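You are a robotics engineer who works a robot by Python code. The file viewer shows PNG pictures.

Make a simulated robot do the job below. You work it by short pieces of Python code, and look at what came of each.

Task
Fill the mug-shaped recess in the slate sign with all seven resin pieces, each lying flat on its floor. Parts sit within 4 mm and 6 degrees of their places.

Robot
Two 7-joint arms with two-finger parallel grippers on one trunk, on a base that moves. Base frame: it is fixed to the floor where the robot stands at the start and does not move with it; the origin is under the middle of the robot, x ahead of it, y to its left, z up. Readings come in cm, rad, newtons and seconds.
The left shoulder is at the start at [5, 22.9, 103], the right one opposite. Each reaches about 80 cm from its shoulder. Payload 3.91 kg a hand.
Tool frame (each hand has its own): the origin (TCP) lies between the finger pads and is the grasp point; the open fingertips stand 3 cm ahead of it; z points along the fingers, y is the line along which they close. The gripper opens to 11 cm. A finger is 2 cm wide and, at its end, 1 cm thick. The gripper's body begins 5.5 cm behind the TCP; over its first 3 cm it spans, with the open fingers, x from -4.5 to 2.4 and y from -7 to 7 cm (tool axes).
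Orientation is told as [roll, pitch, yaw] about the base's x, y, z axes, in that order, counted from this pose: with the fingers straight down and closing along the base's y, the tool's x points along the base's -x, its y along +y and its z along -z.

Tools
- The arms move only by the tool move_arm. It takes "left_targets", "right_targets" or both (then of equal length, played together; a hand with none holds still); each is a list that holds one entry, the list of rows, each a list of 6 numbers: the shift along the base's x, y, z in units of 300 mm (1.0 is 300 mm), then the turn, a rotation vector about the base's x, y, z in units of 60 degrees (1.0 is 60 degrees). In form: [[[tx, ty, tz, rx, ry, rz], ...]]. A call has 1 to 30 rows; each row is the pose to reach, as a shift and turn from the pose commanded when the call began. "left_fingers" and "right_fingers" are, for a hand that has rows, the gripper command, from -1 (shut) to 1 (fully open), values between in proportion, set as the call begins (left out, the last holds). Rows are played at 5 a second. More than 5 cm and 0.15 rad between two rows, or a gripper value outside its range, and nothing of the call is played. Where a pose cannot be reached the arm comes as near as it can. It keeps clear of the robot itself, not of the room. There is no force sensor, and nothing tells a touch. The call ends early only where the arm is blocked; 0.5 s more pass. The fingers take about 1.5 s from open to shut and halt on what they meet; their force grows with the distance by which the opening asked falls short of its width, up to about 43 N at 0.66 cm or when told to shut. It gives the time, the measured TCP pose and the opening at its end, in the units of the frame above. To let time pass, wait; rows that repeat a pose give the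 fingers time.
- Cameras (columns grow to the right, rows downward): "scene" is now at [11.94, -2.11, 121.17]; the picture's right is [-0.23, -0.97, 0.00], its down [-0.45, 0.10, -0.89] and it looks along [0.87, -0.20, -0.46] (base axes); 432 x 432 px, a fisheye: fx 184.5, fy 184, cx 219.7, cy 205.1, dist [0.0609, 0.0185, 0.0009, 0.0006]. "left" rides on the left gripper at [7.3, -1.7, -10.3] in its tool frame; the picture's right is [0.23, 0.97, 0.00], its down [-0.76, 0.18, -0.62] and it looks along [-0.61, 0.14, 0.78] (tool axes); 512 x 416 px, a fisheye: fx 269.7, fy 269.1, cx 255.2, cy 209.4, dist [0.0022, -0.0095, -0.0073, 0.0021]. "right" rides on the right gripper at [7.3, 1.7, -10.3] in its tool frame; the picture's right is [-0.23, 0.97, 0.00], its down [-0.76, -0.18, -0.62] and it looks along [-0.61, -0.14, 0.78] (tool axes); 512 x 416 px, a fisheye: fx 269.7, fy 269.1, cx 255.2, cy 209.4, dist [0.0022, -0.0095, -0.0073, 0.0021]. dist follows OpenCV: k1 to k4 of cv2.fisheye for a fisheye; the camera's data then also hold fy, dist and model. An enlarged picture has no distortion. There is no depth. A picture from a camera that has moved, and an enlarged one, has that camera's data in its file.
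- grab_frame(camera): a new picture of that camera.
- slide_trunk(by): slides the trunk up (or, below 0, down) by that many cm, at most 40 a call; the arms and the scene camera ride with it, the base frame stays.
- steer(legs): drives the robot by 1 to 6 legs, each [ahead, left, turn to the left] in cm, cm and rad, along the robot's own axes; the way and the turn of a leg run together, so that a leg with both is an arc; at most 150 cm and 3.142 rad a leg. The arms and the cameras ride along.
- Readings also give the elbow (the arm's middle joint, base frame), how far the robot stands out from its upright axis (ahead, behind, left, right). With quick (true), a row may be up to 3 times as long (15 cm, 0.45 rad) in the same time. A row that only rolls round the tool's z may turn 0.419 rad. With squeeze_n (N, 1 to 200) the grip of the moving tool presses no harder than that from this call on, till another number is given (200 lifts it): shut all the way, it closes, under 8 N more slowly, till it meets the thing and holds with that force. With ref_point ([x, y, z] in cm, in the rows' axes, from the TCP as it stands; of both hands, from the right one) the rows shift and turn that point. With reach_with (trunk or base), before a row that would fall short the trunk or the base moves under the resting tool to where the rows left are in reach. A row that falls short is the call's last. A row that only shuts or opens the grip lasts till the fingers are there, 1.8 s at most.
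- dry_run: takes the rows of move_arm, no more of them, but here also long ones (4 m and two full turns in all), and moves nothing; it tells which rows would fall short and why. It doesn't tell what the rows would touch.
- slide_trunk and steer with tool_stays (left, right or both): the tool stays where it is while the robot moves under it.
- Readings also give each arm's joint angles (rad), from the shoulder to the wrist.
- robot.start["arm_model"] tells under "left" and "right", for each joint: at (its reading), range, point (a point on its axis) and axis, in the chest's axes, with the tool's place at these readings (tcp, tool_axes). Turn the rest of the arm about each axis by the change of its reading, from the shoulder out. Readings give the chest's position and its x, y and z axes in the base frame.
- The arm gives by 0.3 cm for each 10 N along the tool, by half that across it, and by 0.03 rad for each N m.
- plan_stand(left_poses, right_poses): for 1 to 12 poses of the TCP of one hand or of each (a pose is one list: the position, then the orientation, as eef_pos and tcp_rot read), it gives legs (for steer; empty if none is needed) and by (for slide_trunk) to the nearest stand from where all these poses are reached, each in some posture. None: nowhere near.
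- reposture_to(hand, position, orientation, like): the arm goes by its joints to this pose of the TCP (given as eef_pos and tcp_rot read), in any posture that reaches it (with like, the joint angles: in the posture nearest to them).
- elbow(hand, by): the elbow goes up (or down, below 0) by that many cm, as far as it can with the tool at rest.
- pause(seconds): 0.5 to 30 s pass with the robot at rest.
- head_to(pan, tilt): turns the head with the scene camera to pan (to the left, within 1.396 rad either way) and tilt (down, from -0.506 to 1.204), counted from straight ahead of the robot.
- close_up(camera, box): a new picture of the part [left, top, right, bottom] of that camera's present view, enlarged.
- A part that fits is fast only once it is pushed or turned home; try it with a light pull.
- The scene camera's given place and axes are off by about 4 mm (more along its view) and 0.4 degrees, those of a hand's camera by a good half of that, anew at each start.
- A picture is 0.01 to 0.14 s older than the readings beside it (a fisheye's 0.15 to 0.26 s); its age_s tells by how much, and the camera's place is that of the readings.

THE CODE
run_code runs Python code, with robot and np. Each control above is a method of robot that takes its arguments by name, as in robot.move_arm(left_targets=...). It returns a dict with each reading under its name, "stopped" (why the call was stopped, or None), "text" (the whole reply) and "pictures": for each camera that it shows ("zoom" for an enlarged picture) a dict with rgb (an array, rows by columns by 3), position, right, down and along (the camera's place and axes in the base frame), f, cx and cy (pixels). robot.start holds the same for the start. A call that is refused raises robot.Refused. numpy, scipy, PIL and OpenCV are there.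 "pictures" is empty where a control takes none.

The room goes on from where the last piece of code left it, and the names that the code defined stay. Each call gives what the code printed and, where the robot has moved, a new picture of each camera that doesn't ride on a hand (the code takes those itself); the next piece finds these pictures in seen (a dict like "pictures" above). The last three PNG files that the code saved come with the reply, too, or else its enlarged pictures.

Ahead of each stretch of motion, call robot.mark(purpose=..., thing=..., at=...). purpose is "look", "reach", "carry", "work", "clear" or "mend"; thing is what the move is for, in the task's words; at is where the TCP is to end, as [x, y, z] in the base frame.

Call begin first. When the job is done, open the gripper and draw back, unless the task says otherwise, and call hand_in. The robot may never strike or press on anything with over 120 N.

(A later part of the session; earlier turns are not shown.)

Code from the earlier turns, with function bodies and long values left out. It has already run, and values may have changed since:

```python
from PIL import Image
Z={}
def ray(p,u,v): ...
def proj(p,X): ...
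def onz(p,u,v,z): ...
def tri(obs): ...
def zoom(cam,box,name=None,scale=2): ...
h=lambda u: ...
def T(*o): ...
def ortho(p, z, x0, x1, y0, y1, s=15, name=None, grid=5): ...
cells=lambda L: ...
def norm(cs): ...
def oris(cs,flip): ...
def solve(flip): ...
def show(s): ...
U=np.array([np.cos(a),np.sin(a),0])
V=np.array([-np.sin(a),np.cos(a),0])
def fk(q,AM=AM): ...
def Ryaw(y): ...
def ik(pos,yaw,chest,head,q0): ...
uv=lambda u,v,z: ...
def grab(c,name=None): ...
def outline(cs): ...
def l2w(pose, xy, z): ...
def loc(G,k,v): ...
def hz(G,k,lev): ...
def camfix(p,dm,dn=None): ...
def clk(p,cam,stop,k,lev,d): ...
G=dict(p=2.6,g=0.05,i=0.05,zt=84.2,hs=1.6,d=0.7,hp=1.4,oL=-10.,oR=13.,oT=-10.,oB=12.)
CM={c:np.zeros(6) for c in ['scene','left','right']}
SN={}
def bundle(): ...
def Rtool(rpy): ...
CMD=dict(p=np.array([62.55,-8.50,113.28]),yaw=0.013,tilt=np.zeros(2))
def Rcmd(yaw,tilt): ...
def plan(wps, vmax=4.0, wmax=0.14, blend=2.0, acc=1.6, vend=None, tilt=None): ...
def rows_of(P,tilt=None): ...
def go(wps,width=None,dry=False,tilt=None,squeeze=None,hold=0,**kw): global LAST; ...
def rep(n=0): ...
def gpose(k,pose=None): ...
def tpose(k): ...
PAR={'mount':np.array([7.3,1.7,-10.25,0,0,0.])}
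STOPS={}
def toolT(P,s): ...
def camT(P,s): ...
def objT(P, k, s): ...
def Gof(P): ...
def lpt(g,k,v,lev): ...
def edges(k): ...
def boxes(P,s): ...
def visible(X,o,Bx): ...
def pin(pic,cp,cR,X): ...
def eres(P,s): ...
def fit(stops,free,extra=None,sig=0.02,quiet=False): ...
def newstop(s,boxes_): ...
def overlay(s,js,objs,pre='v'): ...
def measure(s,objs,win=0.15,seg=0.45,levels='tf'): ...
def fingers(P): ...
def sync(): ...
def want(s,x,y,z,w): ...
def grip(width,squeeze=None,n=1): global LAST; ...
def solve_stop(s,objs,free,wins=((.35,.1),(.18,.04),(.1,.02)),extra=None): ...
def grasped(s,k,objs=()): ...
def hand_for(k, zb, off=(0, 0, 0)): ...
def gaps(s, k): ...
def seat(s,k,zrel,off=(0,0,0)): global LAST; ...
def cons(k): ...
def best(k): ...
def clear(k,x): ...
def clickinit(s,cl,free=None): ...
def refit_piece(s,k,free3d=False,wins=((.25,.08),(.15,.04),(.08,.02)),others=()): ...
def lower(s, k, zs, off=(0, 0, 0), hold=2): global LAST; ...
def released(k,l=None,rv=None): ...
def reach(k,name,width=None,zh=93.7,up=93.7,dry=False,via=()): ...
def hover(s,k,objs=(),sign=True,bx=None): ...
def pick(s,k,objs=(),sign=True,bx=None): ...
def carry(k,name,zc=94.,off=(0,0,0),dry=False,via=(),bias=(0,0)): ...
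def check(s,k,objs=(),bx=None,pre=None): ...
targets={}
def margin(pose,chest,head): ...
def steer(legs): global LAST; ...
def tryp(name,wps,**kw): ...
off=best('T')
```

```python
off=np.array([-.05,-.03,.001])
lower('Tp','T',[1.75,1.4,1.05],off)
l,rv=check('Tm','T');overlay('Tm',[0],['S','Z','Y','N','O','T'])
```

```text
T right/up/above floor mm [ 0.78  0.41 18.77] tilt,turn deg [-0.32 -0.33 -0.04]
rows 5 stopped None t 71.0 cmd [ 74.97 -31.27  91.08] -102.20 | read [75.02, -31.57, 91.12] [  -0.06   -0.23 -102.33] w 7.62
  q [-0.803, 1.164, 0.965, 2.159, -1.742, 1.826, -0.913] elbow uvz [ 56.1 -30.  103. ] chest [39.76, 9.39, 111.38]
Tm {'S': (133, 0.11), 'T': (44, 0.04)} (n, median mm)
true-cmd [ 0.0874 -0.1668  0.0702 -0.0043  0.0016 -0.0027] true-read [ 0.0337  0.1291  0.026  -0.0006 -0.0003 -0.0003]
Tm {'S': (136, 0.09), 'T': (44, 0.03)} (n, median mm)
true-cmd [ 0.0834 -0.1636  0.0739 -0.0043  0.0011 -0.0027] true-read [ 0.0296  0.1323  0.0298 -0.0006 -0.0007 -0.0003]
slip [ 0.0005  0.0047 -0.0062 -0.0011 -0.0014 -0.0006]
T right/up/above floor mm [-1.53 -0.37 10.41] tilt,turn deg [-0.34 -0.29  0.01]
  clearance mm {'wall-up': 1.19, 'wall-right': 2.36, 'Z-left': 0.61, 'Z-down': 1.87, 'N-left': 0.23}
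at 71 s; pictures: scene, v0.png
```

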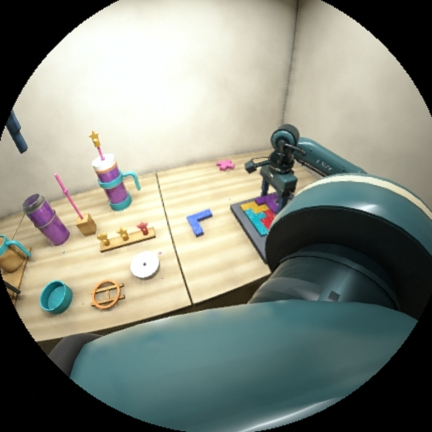

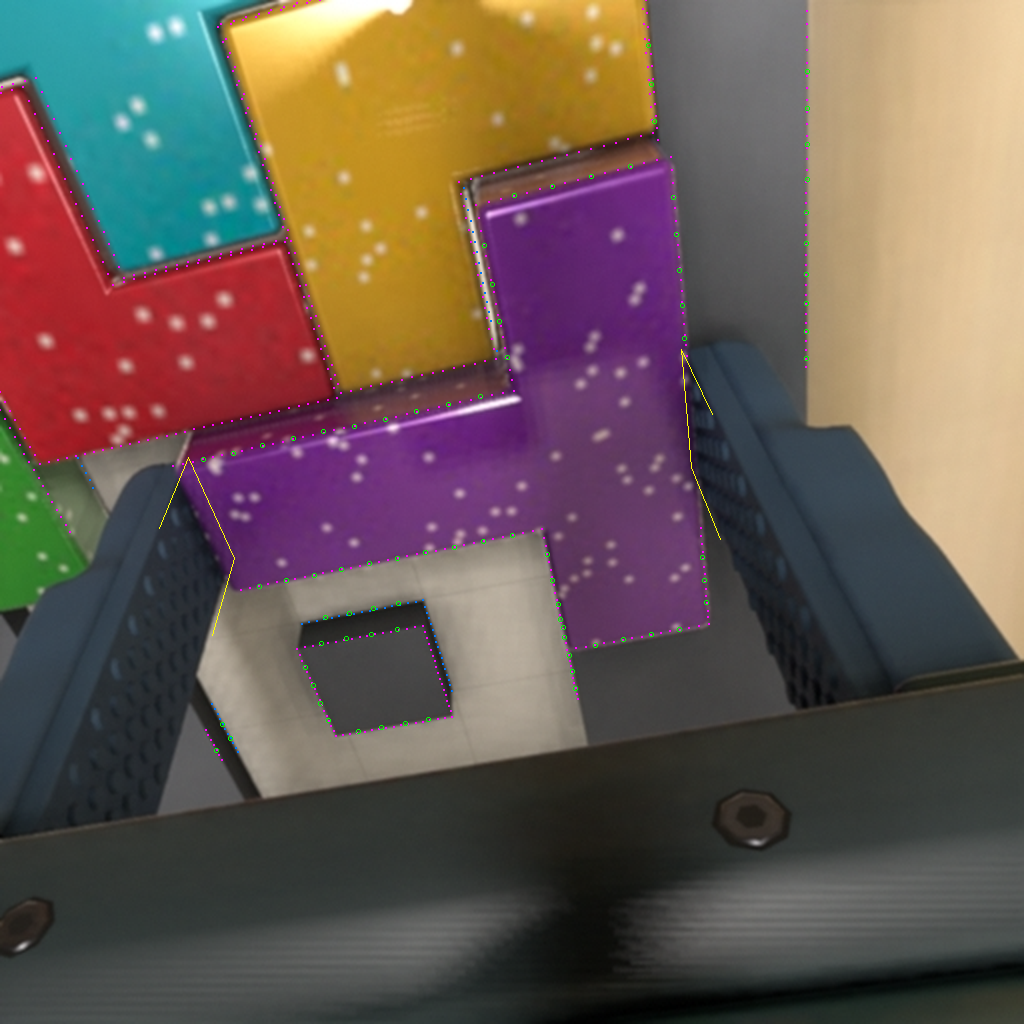

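```python
lower('Tm','T',[1.0,.7,.42,.22],np.array([-.08,-.01,0]),hold=2)
l,rv=check('Td','T');overlay('Td',[0],['S','Z','Y','N','O','T'])
```

```text
T right/up/above floor mm [-1.53 -0.37 10.41] tilt,turn deg [-0.34 -0.29  0.01]
rows 6 stopped None t 72.3 cmd [ 74.98 -31.35  90.25] -102.20 | read [75.02, -31.65, 90.34] [  -0.06   -0.23 -102.33] w 7.62
  q [-0.81, 1.159, 0.944, 2.157, -1.759, 1.803, -0.918] elbow uvz [ 56.1 -30.3 103. ] chest [39.76, 9.39, 111.38]
Td {'S': (134, 0.05), 'T': (44, 0.05)} (n, median mm)
true-cmd [ 0.0716 -0.1328  0.0588 -0.0038  0.0016 -0.0026] true-read [ 0.0285  0.1658 -0.0263 -0.0001 -0.0003 -0.0003]
Td {'S': (133, 0.04), 'T': (44, 0.03)} (n, median mm)
true-cmd [ 0.0698 -0.1339  0.0542 -0.0037  0.0017 -0.0033] true-read [ 0.0267  0.1647 -0.0309  0.     -0.0001 -0.0011]
slip [-0.0003  0.0052 -0.0046  0.0006 -0.001   0.0003]
T right/up/above floor mm [-1.08 -0.32  2.01] tilt,turn deg [-0.28 -0.24  0.01]
  clearance mm {'wall-up': 1.14, 'wall-right': 1.91, 'Z-left': 1.06, 'Z-down': 1.91, 'N-left': 0.68}
at 72 s; pictures: scene, v0.png
```

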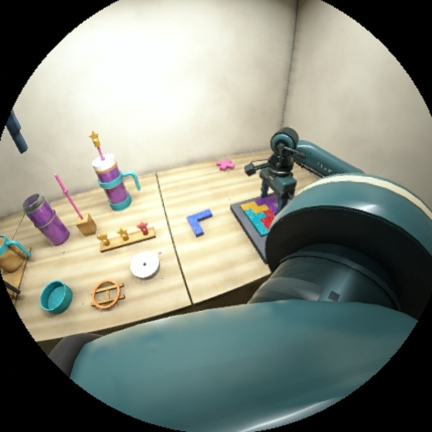

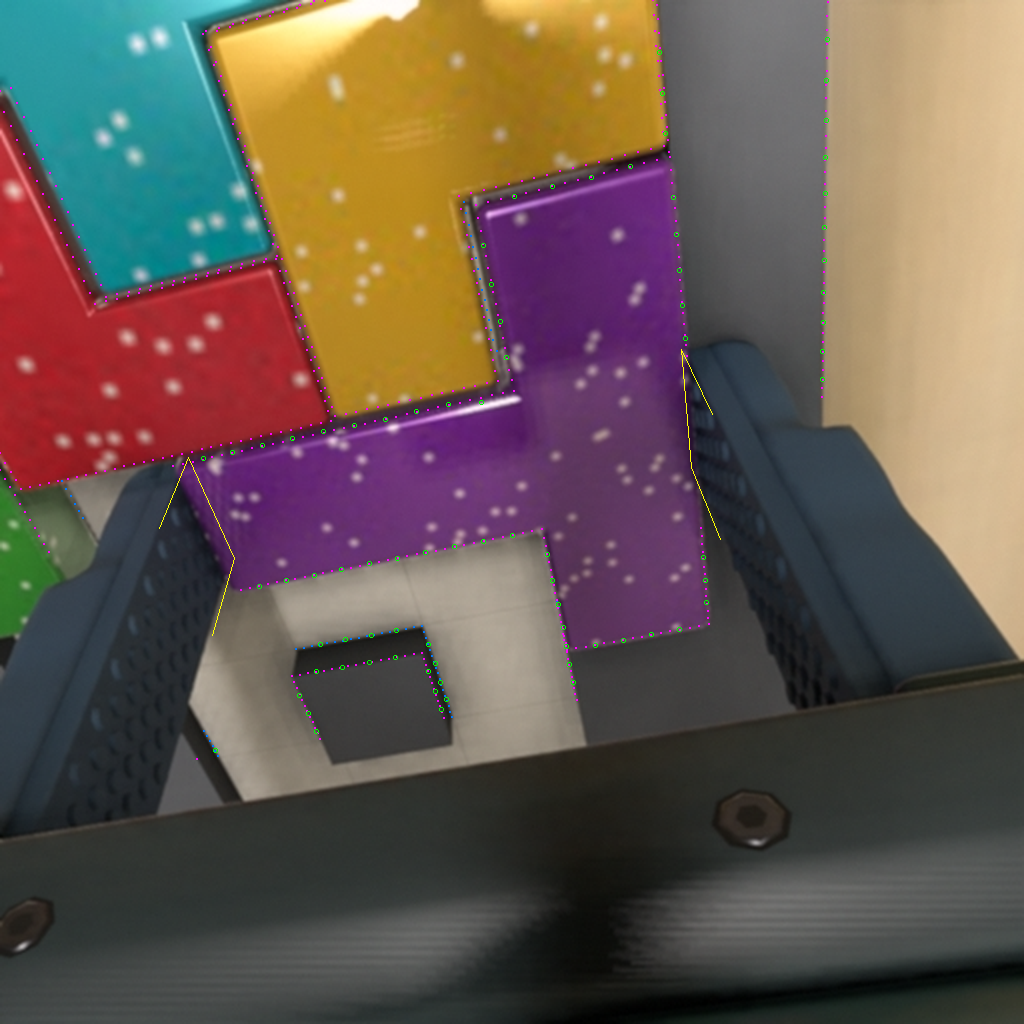

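```python
robot.mark(purpose='clear',thing='purple resin piece',at=[*map(float,CMD['p'][:2]),93.7])
grip(9.2);released('T',l,rv)
check('Tr','T');overlay('Tr',[0],['S','Z','Y','N','O','T'])
W1=zoom('scene',[205,60,325,190],'w1')
W2=zoom('scene',[225,110,315,230],'w2')
```

```text
rows 1 stopped None t 73.1 cmd [ 74.98 -31.35  90.25] -102.20 | read [75.02, -31.65, 90.34] [  -0.06   -0.23 -102.33] w 9.24
  q [-0.81, 1.159, 0.944, 2.157, -1.759, 1.801, -0.918] elbow uvz [ 56.1 -30.3 103. ] chest [39.76, 9.39, 111.38]
Tr {'S': (153, 0.09), 'T': (55, 0.2)} (n, median mm)
true-cmd [ 0.0835 -0.1146  0.0526 -0.0038  0.0018 -0.0026] true-read [ 0.0404  0.1841 -0.0326 -0.0001 -0.     -0.0004]
Tr {'S': (143, 0.05), 'T': (52, 0.15)} (n, median mm)
true-cmd [ 0.0851 -0.1033  0.0422 -0.0035  0.0023 -0.004 ] true-read [ 0.0419  0.1953 -0.0429  0.0002  0.0005 -0.0018]
T right/up/above floor mm [-1.96 -0.39  0.  ] tilt,turn deg [-0.   -0.    0.03]
  clearance mm {'wall-up': 1.2, 'wall-right': 2.79, 'Z-left': 0.18, 'Z-down': 1.83, 'N-left': -0.19}
at 73 s; pictures: scene, v0.png, w1.png, w2.png
```

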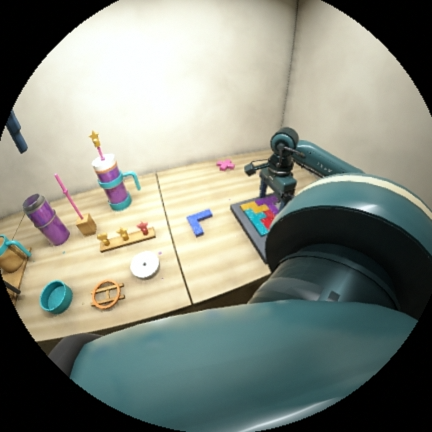

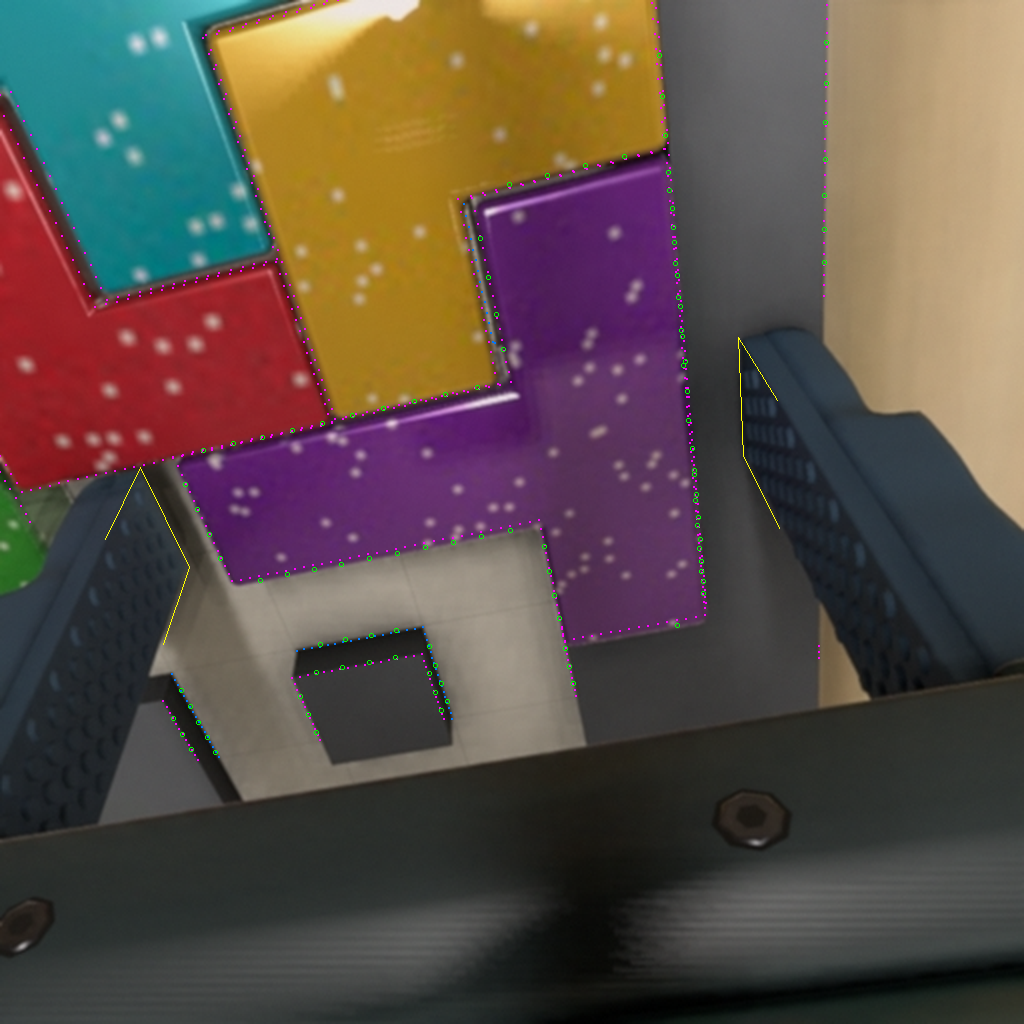

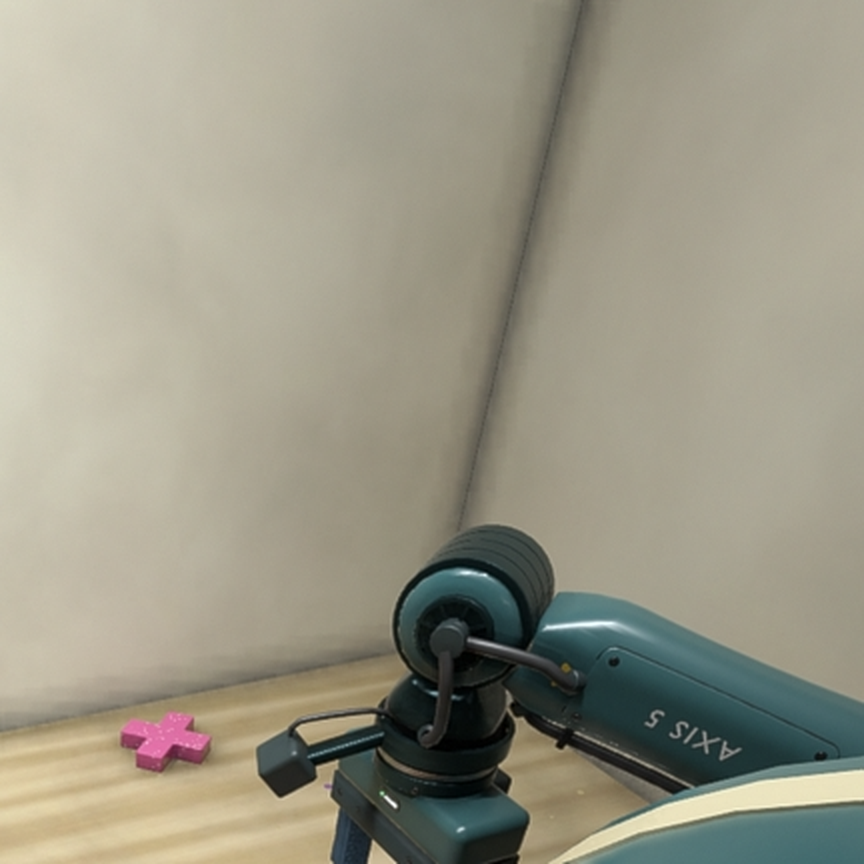

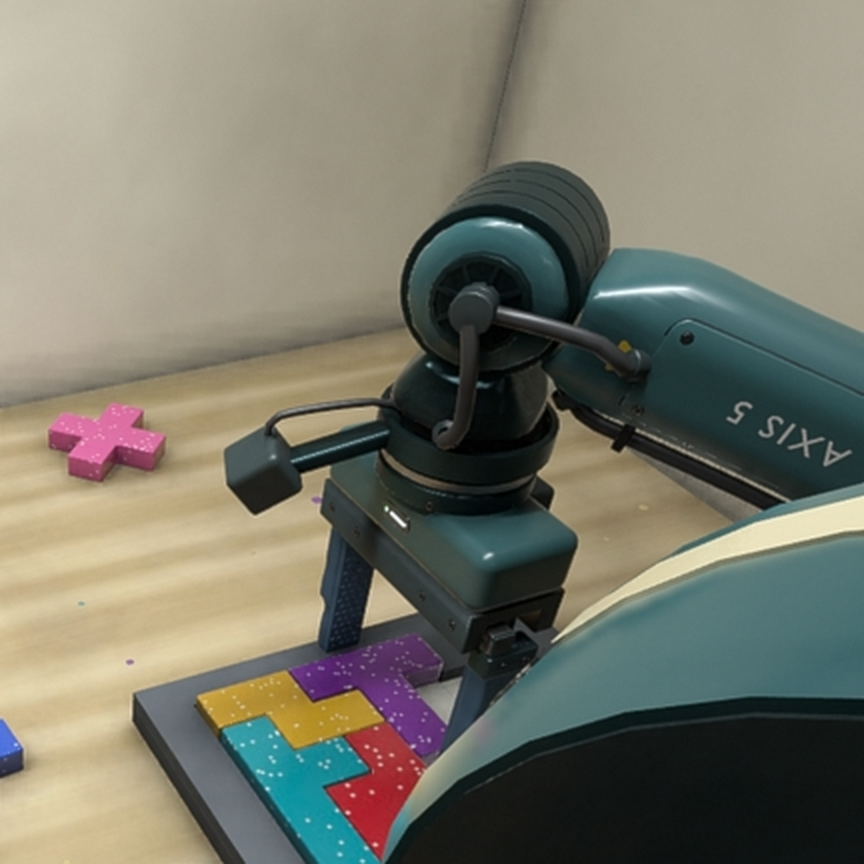

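```python
PAR['IT']=np.array([-.115,-.035,0,0,0,0.])
def vline(obs):
    A_=[];b_=[]
    for p,px in obs:
        for a_,c_ in px:
            d=ray(p,h(a_),h(c_));n=np.array([-d[1],d[0]]);n/=np.linalg.norm(n);A_.append(n);b_.append(n@p['position'][:2])
    X=np.linalg.lstsq(np.array(A_),np.array(b_),rcond=None)[0];print(X,'u,v',X@U[:2],X@V[:2],np.array(A_)@X-b_)
vline([(camfix(Z['c'],CM['scene'],SN['s0']),[(492,150),(522,0)]),(camfix(W1,CM['scene']),[(582,0),(461,525)])])
for a_,c_ in [(0,732),(390,653)]:
    X=onz(camfix(W1,CM['scene']),h(a_),h(c_),G['zt']);print('table back edge',X@U,X@V)
print('X',PAR['PX'],PAR['PX'][:2]@U[:2])
x,y,w=gpose('X')
reach('X','pink',dry=True)
for c,hd_ in [((39.8,9.3,111),.193),((44,7,111),.193),((46,7,111),.193),((46,8,111),.25),((44,7,105),.193),((45,10,111),.25),((47,10,111),.193)]:
    out=[]
    for n,ps in targets.items():
        if n[0] in 'XV':
            ms=[margin(p,np.array(c,float),hd_) for p in ps];out.append(f"{n} {min(m[0] for m in ms):.2f}(v{ms[0][2]@V:.0f})")
    print(c,hd_,'u=%.1f'%(np.array(c)@U),' '.join(out))
Image.fromarray(zoom('scene',[262,160,305,203])['rgb']).resize((864,864),Image.LANCZOS).save('a.png')
```

```text
[106.8632 -71.8658] u,v 120.29057001975738 -45.984907583597945 [ 0.0083 -0.0076 -0.1     0.0993]
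table back edge 119.30669182096949 1.4436371523387237
table back edge 119.94691253676507 -40.542597030401666
X [105.3314 -36.0779   0.       0.       0.       0.5721] 110.74750653450717
14 right hand would fall short: row 11, 12, 13, 14 (row 11: joint 1 at its end (1 is at the shoulder); short by 1.4 cm and 0.035 rad; another posture of the arm reaches the last pose; with reach_with the robot looks for a place from which the rows are in reach)
(39.8, 9.3, 111) 0.193 u=36.7 Xp -2.79(v-9) Xt 0.23(v-30) Vp 0.28(v-15) Vt 0.41(v-30)
(44, 7, 111) 0.193 u=41.3 Xp 0.06(v-12) Xt 0.07(v-31) Vp 0.28(v-16) Vt 0.26(v-31)
(46, 7, 111) 0.193 u=43.2 Xp 0.15(v-14) Xt 0.02(v-29) Vp 0.27(v-16) Vt 0.22(v-30)
(46, 8, 111) 0.25 u=43.0 Xp 0.23(v-14) Xt 0.04(v-27) Vp 0.22(v-17) Vt 0.13(v-27)
(44, 7, 105) 0.193 u=41.3 Xp 0.17(v-14) Xt 0.08(v-29) Vp 0.31(v-18) Vt 0.20(v-30)
(45, 10, 111) 0.25 u=41.6 Xp 0.16(v-11) Xt 0.12(v-25) Vp 0.26(v-16) Vt 0.17(v-26)
(47, 10, 111) 0.193 u=43.5 Xp 0.17(v-12) Xt 0.09(v-26) Vp 0.23(v-16) Vt 0.19(v-26)
at 73 s; pictures: scene, a.png
```

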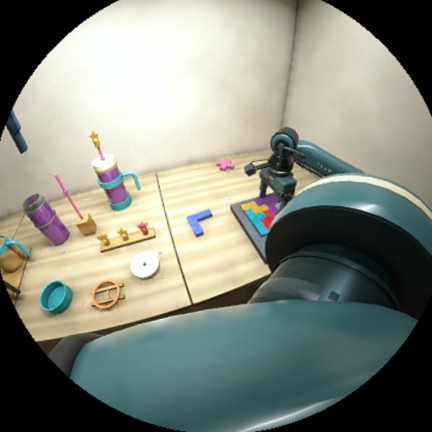

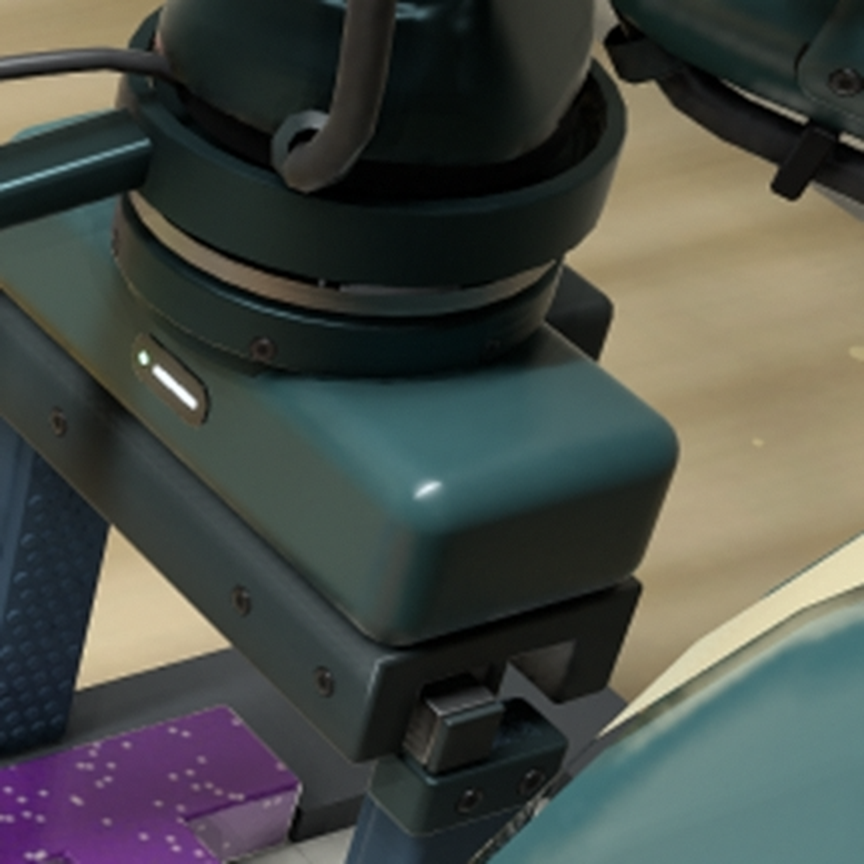

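```python
go([(*CMD['p'][:2],93.7,CMD['yaw'])],vmax=3,acc=2)
x,y,w=gpose('X');robot.mark(purpose='reach',thing='pink resin piece',at=[float(x),float(y),88.9])
steer([[6.0,0.3,0.06]])
go([(x,y,93.,w)],dry=True,vmax=3.5,acc=1.5,vend=1.0)
go([(x,y,93.,w),(x,y,88.8,w)],dry=True,vmax=3.5,acc=1.5,vend=1.0,blend=0)
```

```text
rows 3 stopped None t 74.2 cmd [ 74.98 -31.35  93.7 ] -102.20 | read [75.07, -31.65, 93.75] [  -0.06   -0.23 -102.33] w 9.24
  q [-0.784, 1.189, 1.023, 2.157, -1.691, 1.885, -0.899] elbow uvz [ 57.  -30.2 103.7] chest [39.8, 9.26, 111.5]
[39.66   9.11   0.194] [45.41  11.14   0.246] [83.82, 27.26, 123.35]
rows 0 stopped None t 75.4 cmd [ 83.05 -27.17  93.7 ] -98.83 | read [83.04, -27.78, 93.73] [ -0.17  -0.17 -99.01] w 9.24
  q [-0.784, 1.189, 1.025, 2.155, -1.691, 1.888, -0.901] elbow uvz [ 64.9 -26.2 103.6] chest [45.45, 10.82, 111.5]
10 every row is in reach
11 every row is in reach
at 75 s; pictures: scene
```

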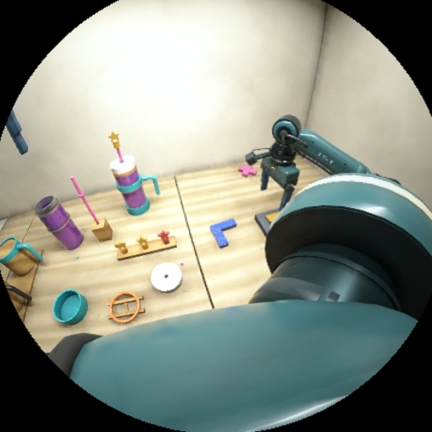

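```python
CMD['p']=np.array([83.07,-27.62,93.7]);CMD['yaw']=np.radians(-99.0)
go([(x,y,93.,w)],width=9.4,vmax=3.5,acc=1.5,vend=.9,hold=2)
grab('right','r')
hover('Xh','X',[],sign=True);overlay('Xh',[0],['S','X'])
zoom('scene',[205,95,305,195],'w1')
```

```text
rows 12 stopped None t 77.8 cmd [105.33 -36.08  93.  ] -57.22 | read [105.49, -36.14, 92.97] [ -0.17  -0.17 -57.24] w 9.43
  q [-1.007, 2.054, 0.571, 0.974, -1.08, 1.332, -2.194] elbow uvz [ 81.7 -14.6 118.4] chest [45.44, 10.82, 111.46]
Xh {'X': (41, 0.13)} (n, median mm)
true-cmd [ 0.1986 -0.0221 -0.03   -0.0041  0.0009 -0.0003] true-read [0.04 0.04 0.   0.   0.   0.  ]
Xh {'X': (41, 0.13)} (n, median mm)
true-cmd [ 0.1559 -0.0608  0.0451 -0.0045  0.0005 -0.0003] true-read [-0.0027  0.0013  0.0751 -0.0003 -0.0004 -0.    ]
X pose [105.7692 -36.2891  -0.       0.       0.       0.5607] change [ 0.4379 -0.2111 -0.      0.      0.     -0.0114]
at 78 s; pictures: scene, r.png, v0.png, w1.png
```

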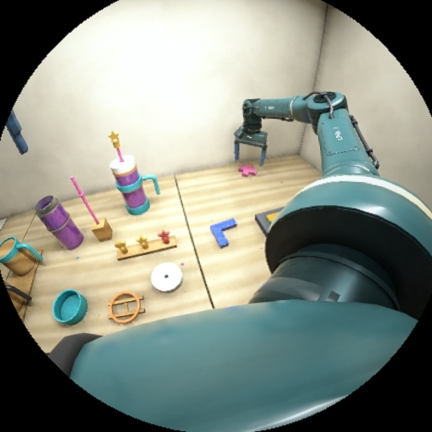

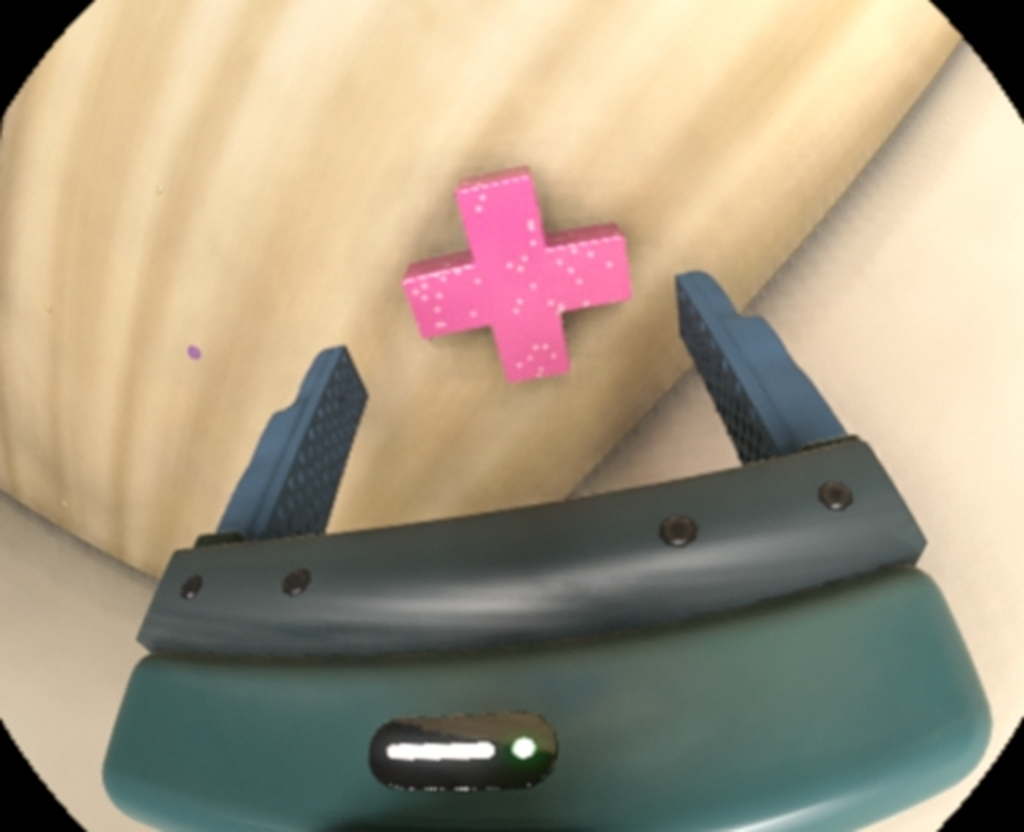

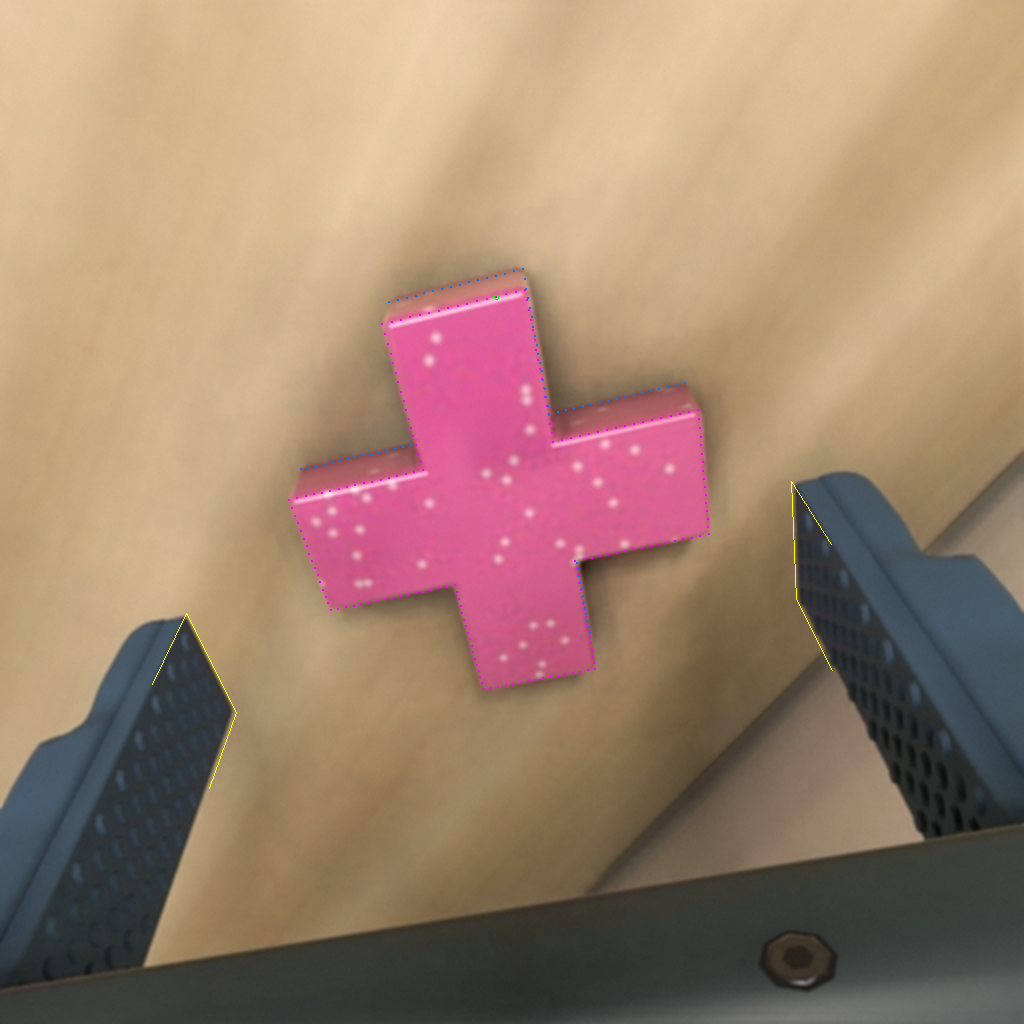

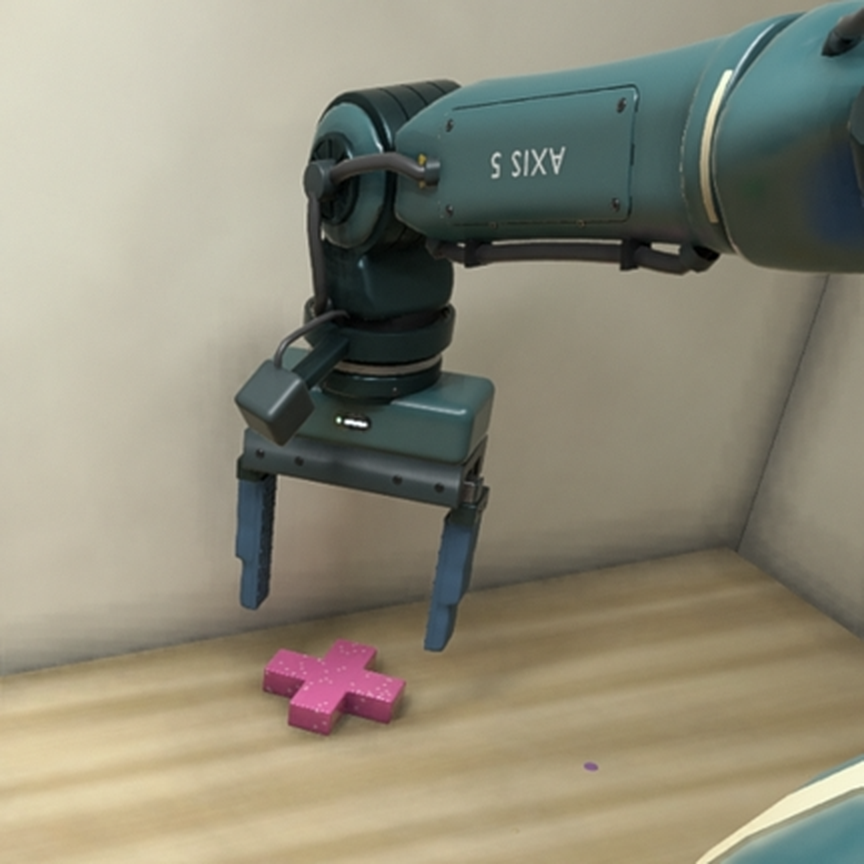

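```python
cp,cR=camT(PAR,'Xh');pic=STOPS['Xh']['pics'][0]
for a_,c_ in [(590,890),(1024,452)]:
    d=cR@np.array([(h(a_)-pic['cx'])/pic['f'],(h(c_)-pic['cy'])/pic['f'],1]);X=cp+d*(G['zt']-cp[2])/d[2];print('wall foot u',X@U)
print('X u',PAR['PX'][:2]@U[:2])
_measure=measure
NOCREASE={'X'}
def measure(s,objs,win=0.15,seg=0.45,levels='tf'):
    _measure(s,objs,win,seg,levels)
    cp,cR=camT(PAR,s);g=Gof(PAR)
    for k in NOCREASE&set(STOPS[s]['grp']):
        t,R=objT(PAR,k,s);ms=[m for m in STOPS[s]['M'] if m[0]==k];keep=[]
        for m in ms:
            A_=t+R@lpt(g,k,m[1],m[3]);B_=t+R@lpt(g,k,m[2],m[3]);n=np.cross(R[:,2],B_-A_);n/=np.linalg.norm(n);v_=cp-A_
            keep.append(n@v_/np.linalg.norm(v_)<0.12)
        keep=np.array(keep);d=STOPS[s]['grp'][k]
        for kk in d:
            if kk!='vs': d[kk]=d[kk][keep]
        drop=[id(m) for m,kp in zip(ms,keep) if not kp];STOPS[s]['M']=[m for m in STOPS[s]['M'] if id(m) not in drop]
solve_stop('Xh',['X'],['TXh','PX'],wins=((.12,.03),(.08,.02)));sync();print(PAR['PX'])
pick('Xh','X',[],sign=False);overlay('Xg',[0,2],['X'])
off=best('X');carry('X','pink resin piece',off=off,dry=True,zc=93.5)
```

```text
wall foot u 119.780801354575
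wall foot u 119.55383436949657
X u 111.22163749400775
Xh {'X': (29, 0.04)} (n, median mm)
true-cmd [ 0.156  -0.0611 -0.0333 -0.0042  0.001  -0.0003] true-read [-0.0026  0.0009 -0.0033 -0.0001  0.0001  0.    ]
[105.7431 -36.2264   0.       0.      -0.       0.5581]
rows 4 stopped None t 79.3 cmd [105.59 -36.17  88.93] -58.01 | read [105.59, -36.37, 88.95] [ -0.23  -0.29 -58.16] w 9.43
  q [-1.1, 2.096, 0.483, 0.934, -0.956, 1.211, -2.231] elbow uvz [ 82.7 -13.4 117.5] chest [45.48, 10.76, 111.57]
rows 1 stopped None t 80.8 cmd [105.59 -36.17  88.93] -58.01 | read [105.59, -36.37, 88.94] [ -0.23  -0.29 -58.27] w 7.64
  q [-1.1, 2.096, 0.483, 0.934, -0.956, 1.213, -2.229] elbow uvz [ 82.7 -13.4 117.5] chest [45.48, 10.76, 111.57]
Xg {'X': (21, 0.02)} (n, median mm)
true-cmd [ 0.0204 -0.2053 -0.0015 -0.0065  0.0009 -0.0046] true-read [ 0.0175 -0.0006 -0.01   -0.0001  0.0001  0.    ]
moved by [-0.2832  0.0214  0.      0.     -0.     -0.0045] held [-0.2389 -0.0216 -4.0608  0.0041  0.005   1.5706] tip above bottom 1.0608348381994555
best X [-0.46  0.06] -0.09
  clearance mm {'wall-right': 1.23, 'wall-down': 0.83, 'O-left': 1.22, 'T-left': 2.37, 'T-up': 1.19, 'O-down': 1.43, 'N-left': 1.28, 'wall-up': 0.79}
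18 every row is in reach
at 81 s; pictures: scene, v0.png, v2.png
```

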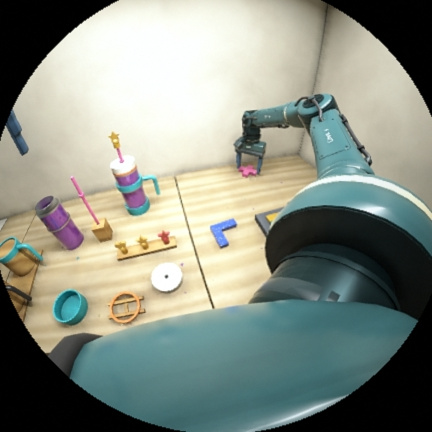

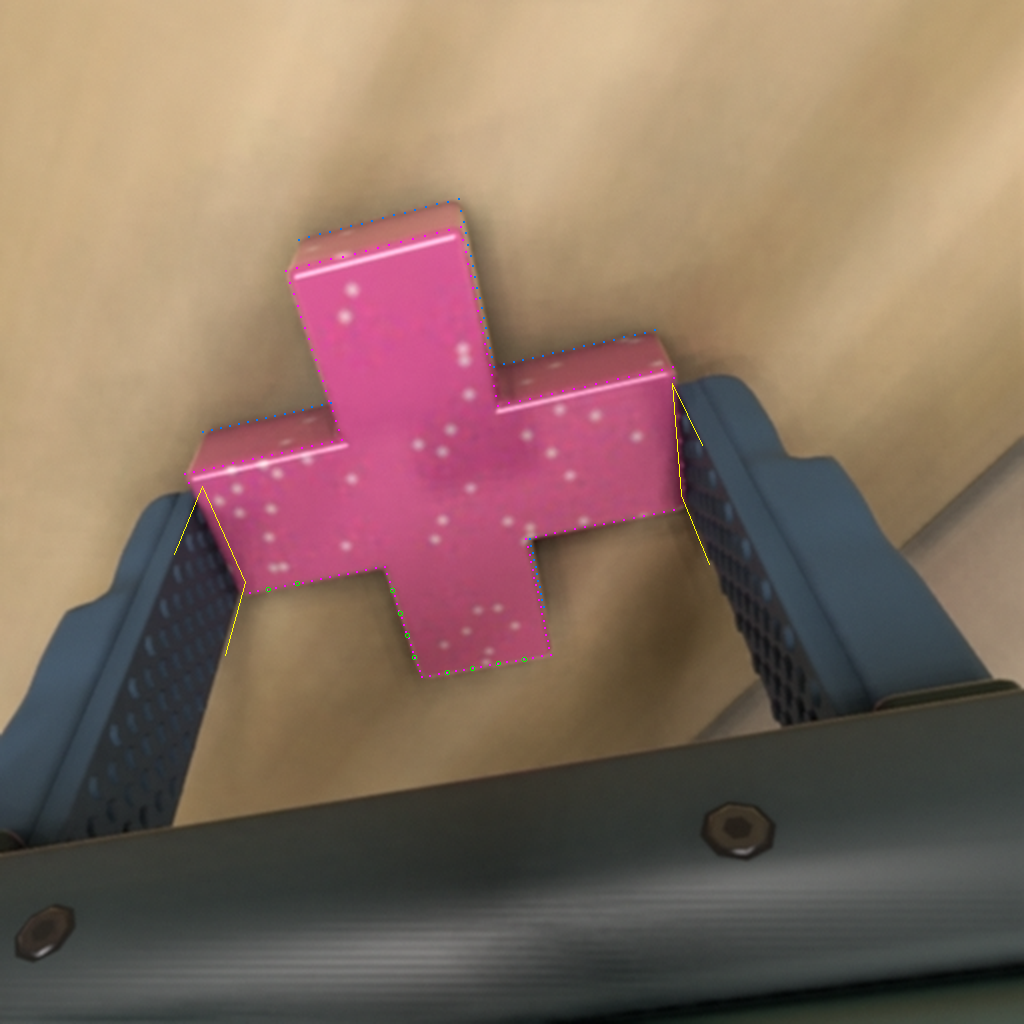

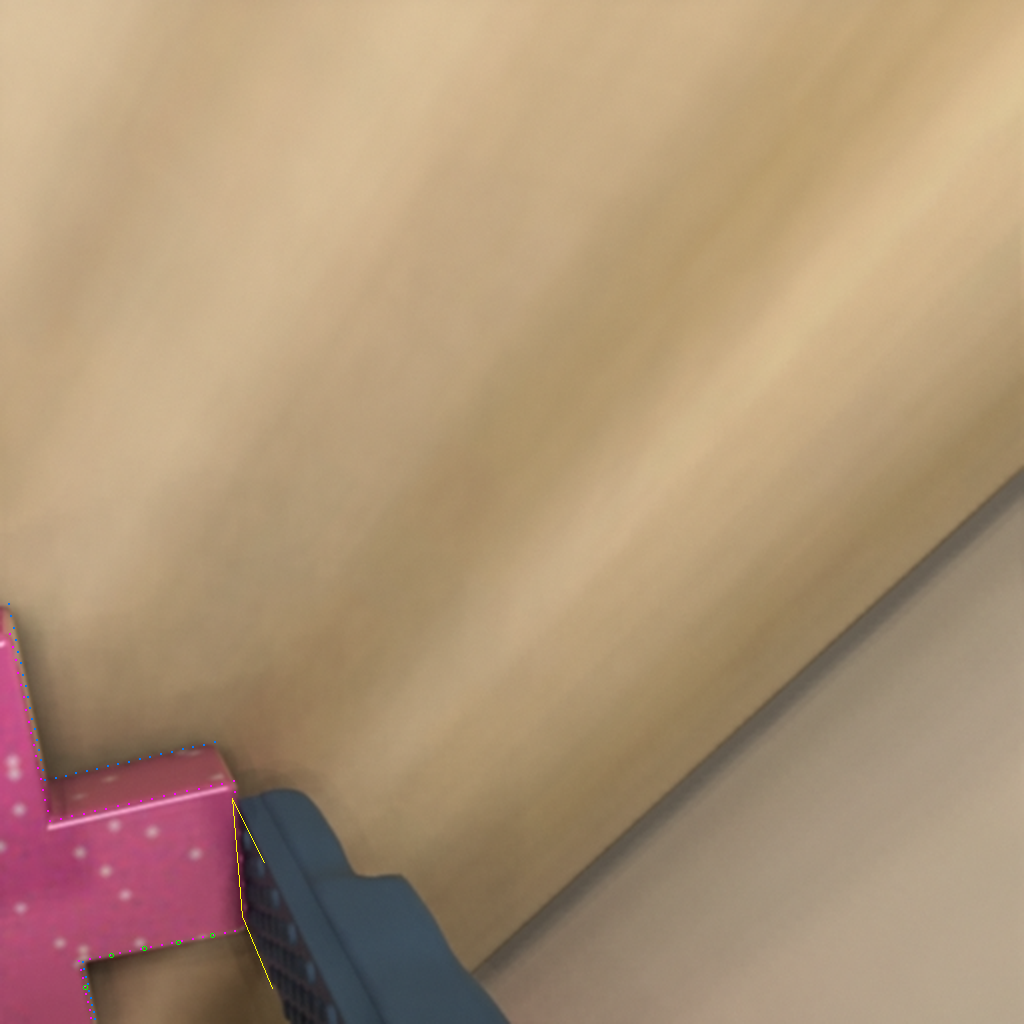

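```python
carry('X','pink resin piece',off=off,zc=93.5,bias=(-.05,.05))
grab('right','r')
l,rv=check('Xp','X',pre=np.array([.02,.14,0.03]));off=best('X');overlay('Xp',[0,1],['S','Z','Y','N','O','T','X'])
```

```text
rows 18 stopped None t 84.6 cmd [ 69.31 -33.2   92.08] -102.34 | read [69.27, -33.54, 92.03] [  -0.34    0.   -102.22] w 7.64
  q [-1.03, 0.646, 1.407, 2.36, -1.758, 1.997, -1.248] elbow uvz [ 48.4 -24.2  99.4] chest [45.49, 10.75, 111.62]
Xp {'S': (91, 0.03), 'X': (21, 0.08)} (n, median mm)
true-cmd [-0.0944 -0.3006  0.0451  0.0012  0.006   0.0026] true-read [-0.0526  0.0349  0.0931 -0.0001  0.0001  0.0004]
Xp {'S': (91, 0.02), 'X': (21, 0.02)} (n, median mm)
true-cmd [-0.0973 -0.2954  0.0468  0.0009  0.0058  0.0027] true-read [-0.0556  0.0401  0.0948 -0.0004 -0.0001  0.0006]
slip [-0.013   0.0022  0.0018  0.0006 -0.0009  0.0029]
X right/up/above floor mm [ 2.14 -1.08 18.49] tilt,turn deg [-0.06  0.22  0.24]
  clearance mm {'wall-right': -1.47, 'wall-down': -0.3, 'O-left': 3.95, 'T-left': 4.79, 'T-up': 2.44, 'O-down': 0.13, 'N-left': 3.85, 'wall-up': 1.75}
best X [-0.46  0.06] -0.09
  clearance mm {'wall-right': 1.23, 'wall-down': 0.83, 'O-left': 1.22, 'T-left': 2.37, 'T-up': 1.19, 'O-down': 1.43, 'N-left': 1.28, 'wall-up': 0.79}
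at 85 s; pictures: scene, r.png, v0.png, v1.png
```

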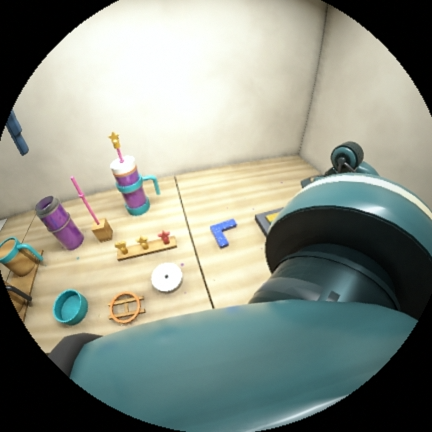

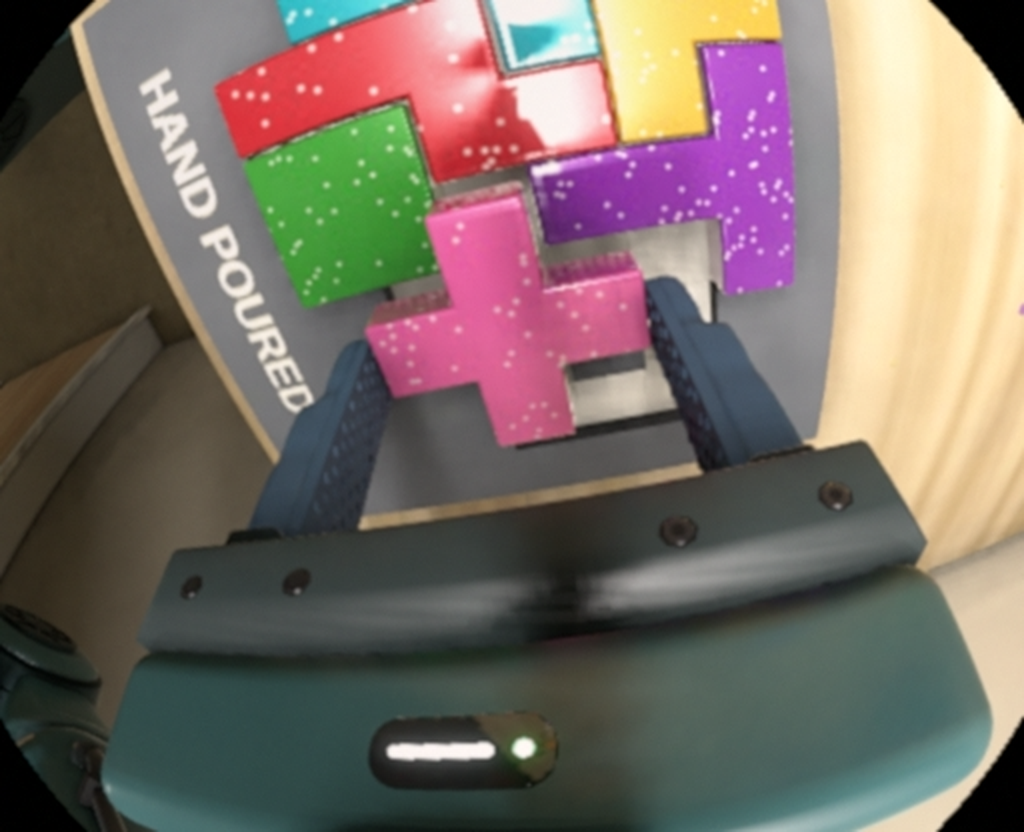

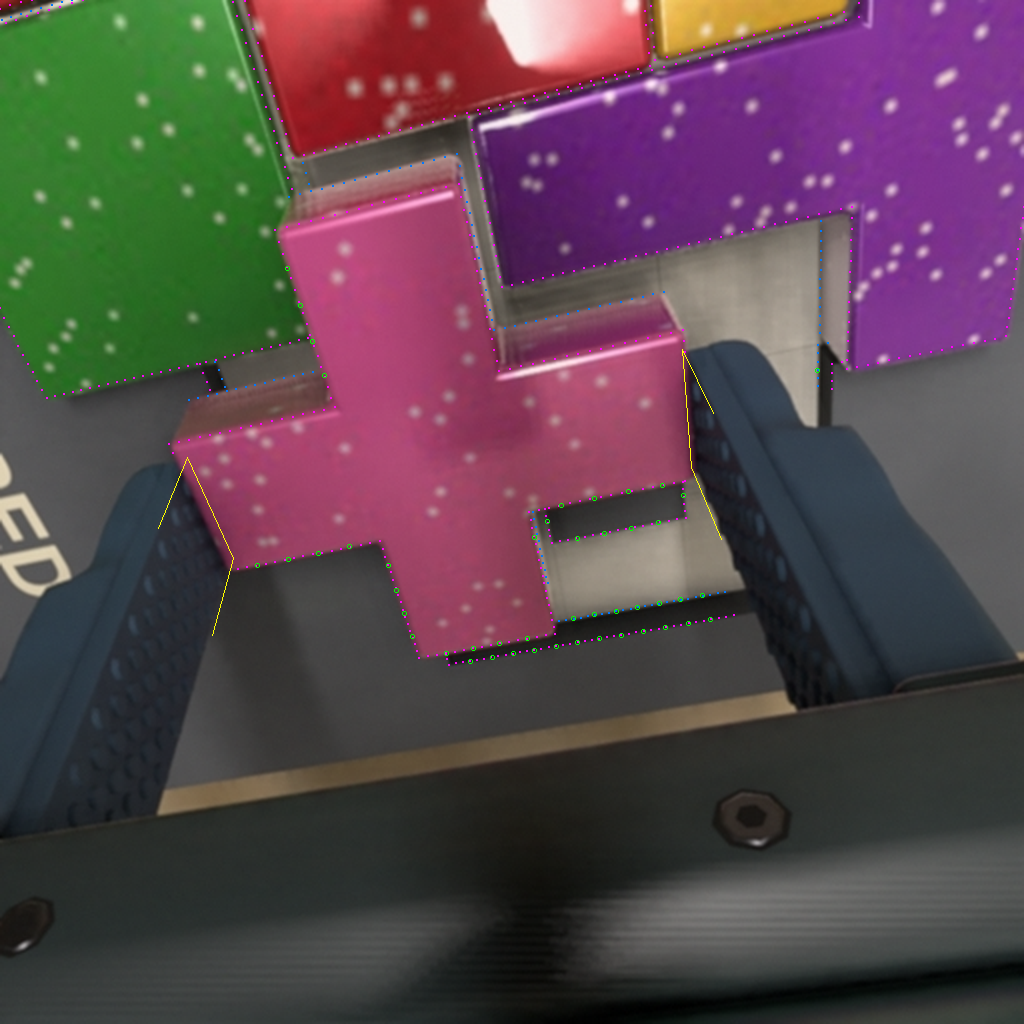

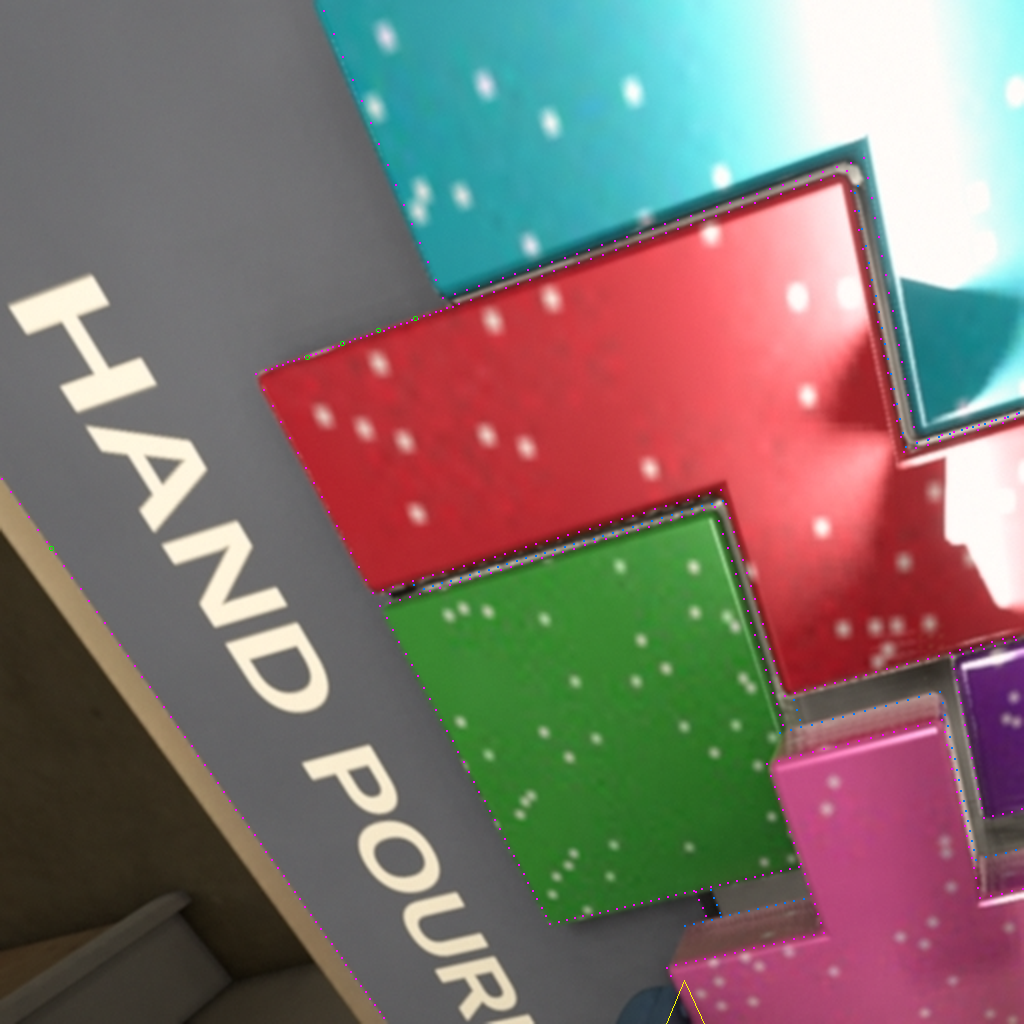

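```python
lower('Xp','X',[1.68],np.array([.01,0.0,-.001]),hold=2)
l,rv=check('Xq','X')
```

```text
X right/up/above floor mm [ 2.14 -1.08 18.49] tilt,turn deg [-0.06  0.22  0.24]
rows 3 stopped None t 85.3 cmd [ 69.46 -33.03  91.91] -102.63 | read [69.36, -33.22, 91.96] [  -0.34    0.   -102.62] w 7.64
  q [-1.026, 0.654, 1.395, 2.361, -1.761, 1.993, -1.227] elbow uvz [ 48.5 -24.4  99. ] chest [45.48, 10.75, 111.62]
Xq {'S': (95, 0.02), 'X': (21, 0.03)} (n, median mm)
true-cmd [ 0.0118 -0.2532  0.1024  0.0007  0.0056  0.0003] true-read [ 0.1112 -0.0613  0.0516 -0.0006 -0.0003 -0.    ]
Xq {'S': (95, 0.02), 'X': (21, 0.04)} (n, median mm)
true-cmd [ 0.0145 -0.2504  0.1023  0.0002  0.0058  0.0004] true-read [ 0.1139 -0.0586  0.0515 -0.0011 -0.      0.0001]
slip [-0.0155  0.0008  0.0026  0.0005 -0.0007  0.0033]
X right/up/above floor mm [-0.58  0.99 17.36] tilt,turn deg [-0.06  0.19 -0.17]
  clearance mm {'wall-right': 1.29, 'wall-down': 1.71, 'O-left': 1.04, 'T-left': 2.27, 'T-up': 0.2, 'O-down': 2.38, 'N-left': 1.15, 'wall-up': -0.12}
at 85 s; pictures: scene, 355_zoom.png, 356_zoom.png, 357_zoom.png
```

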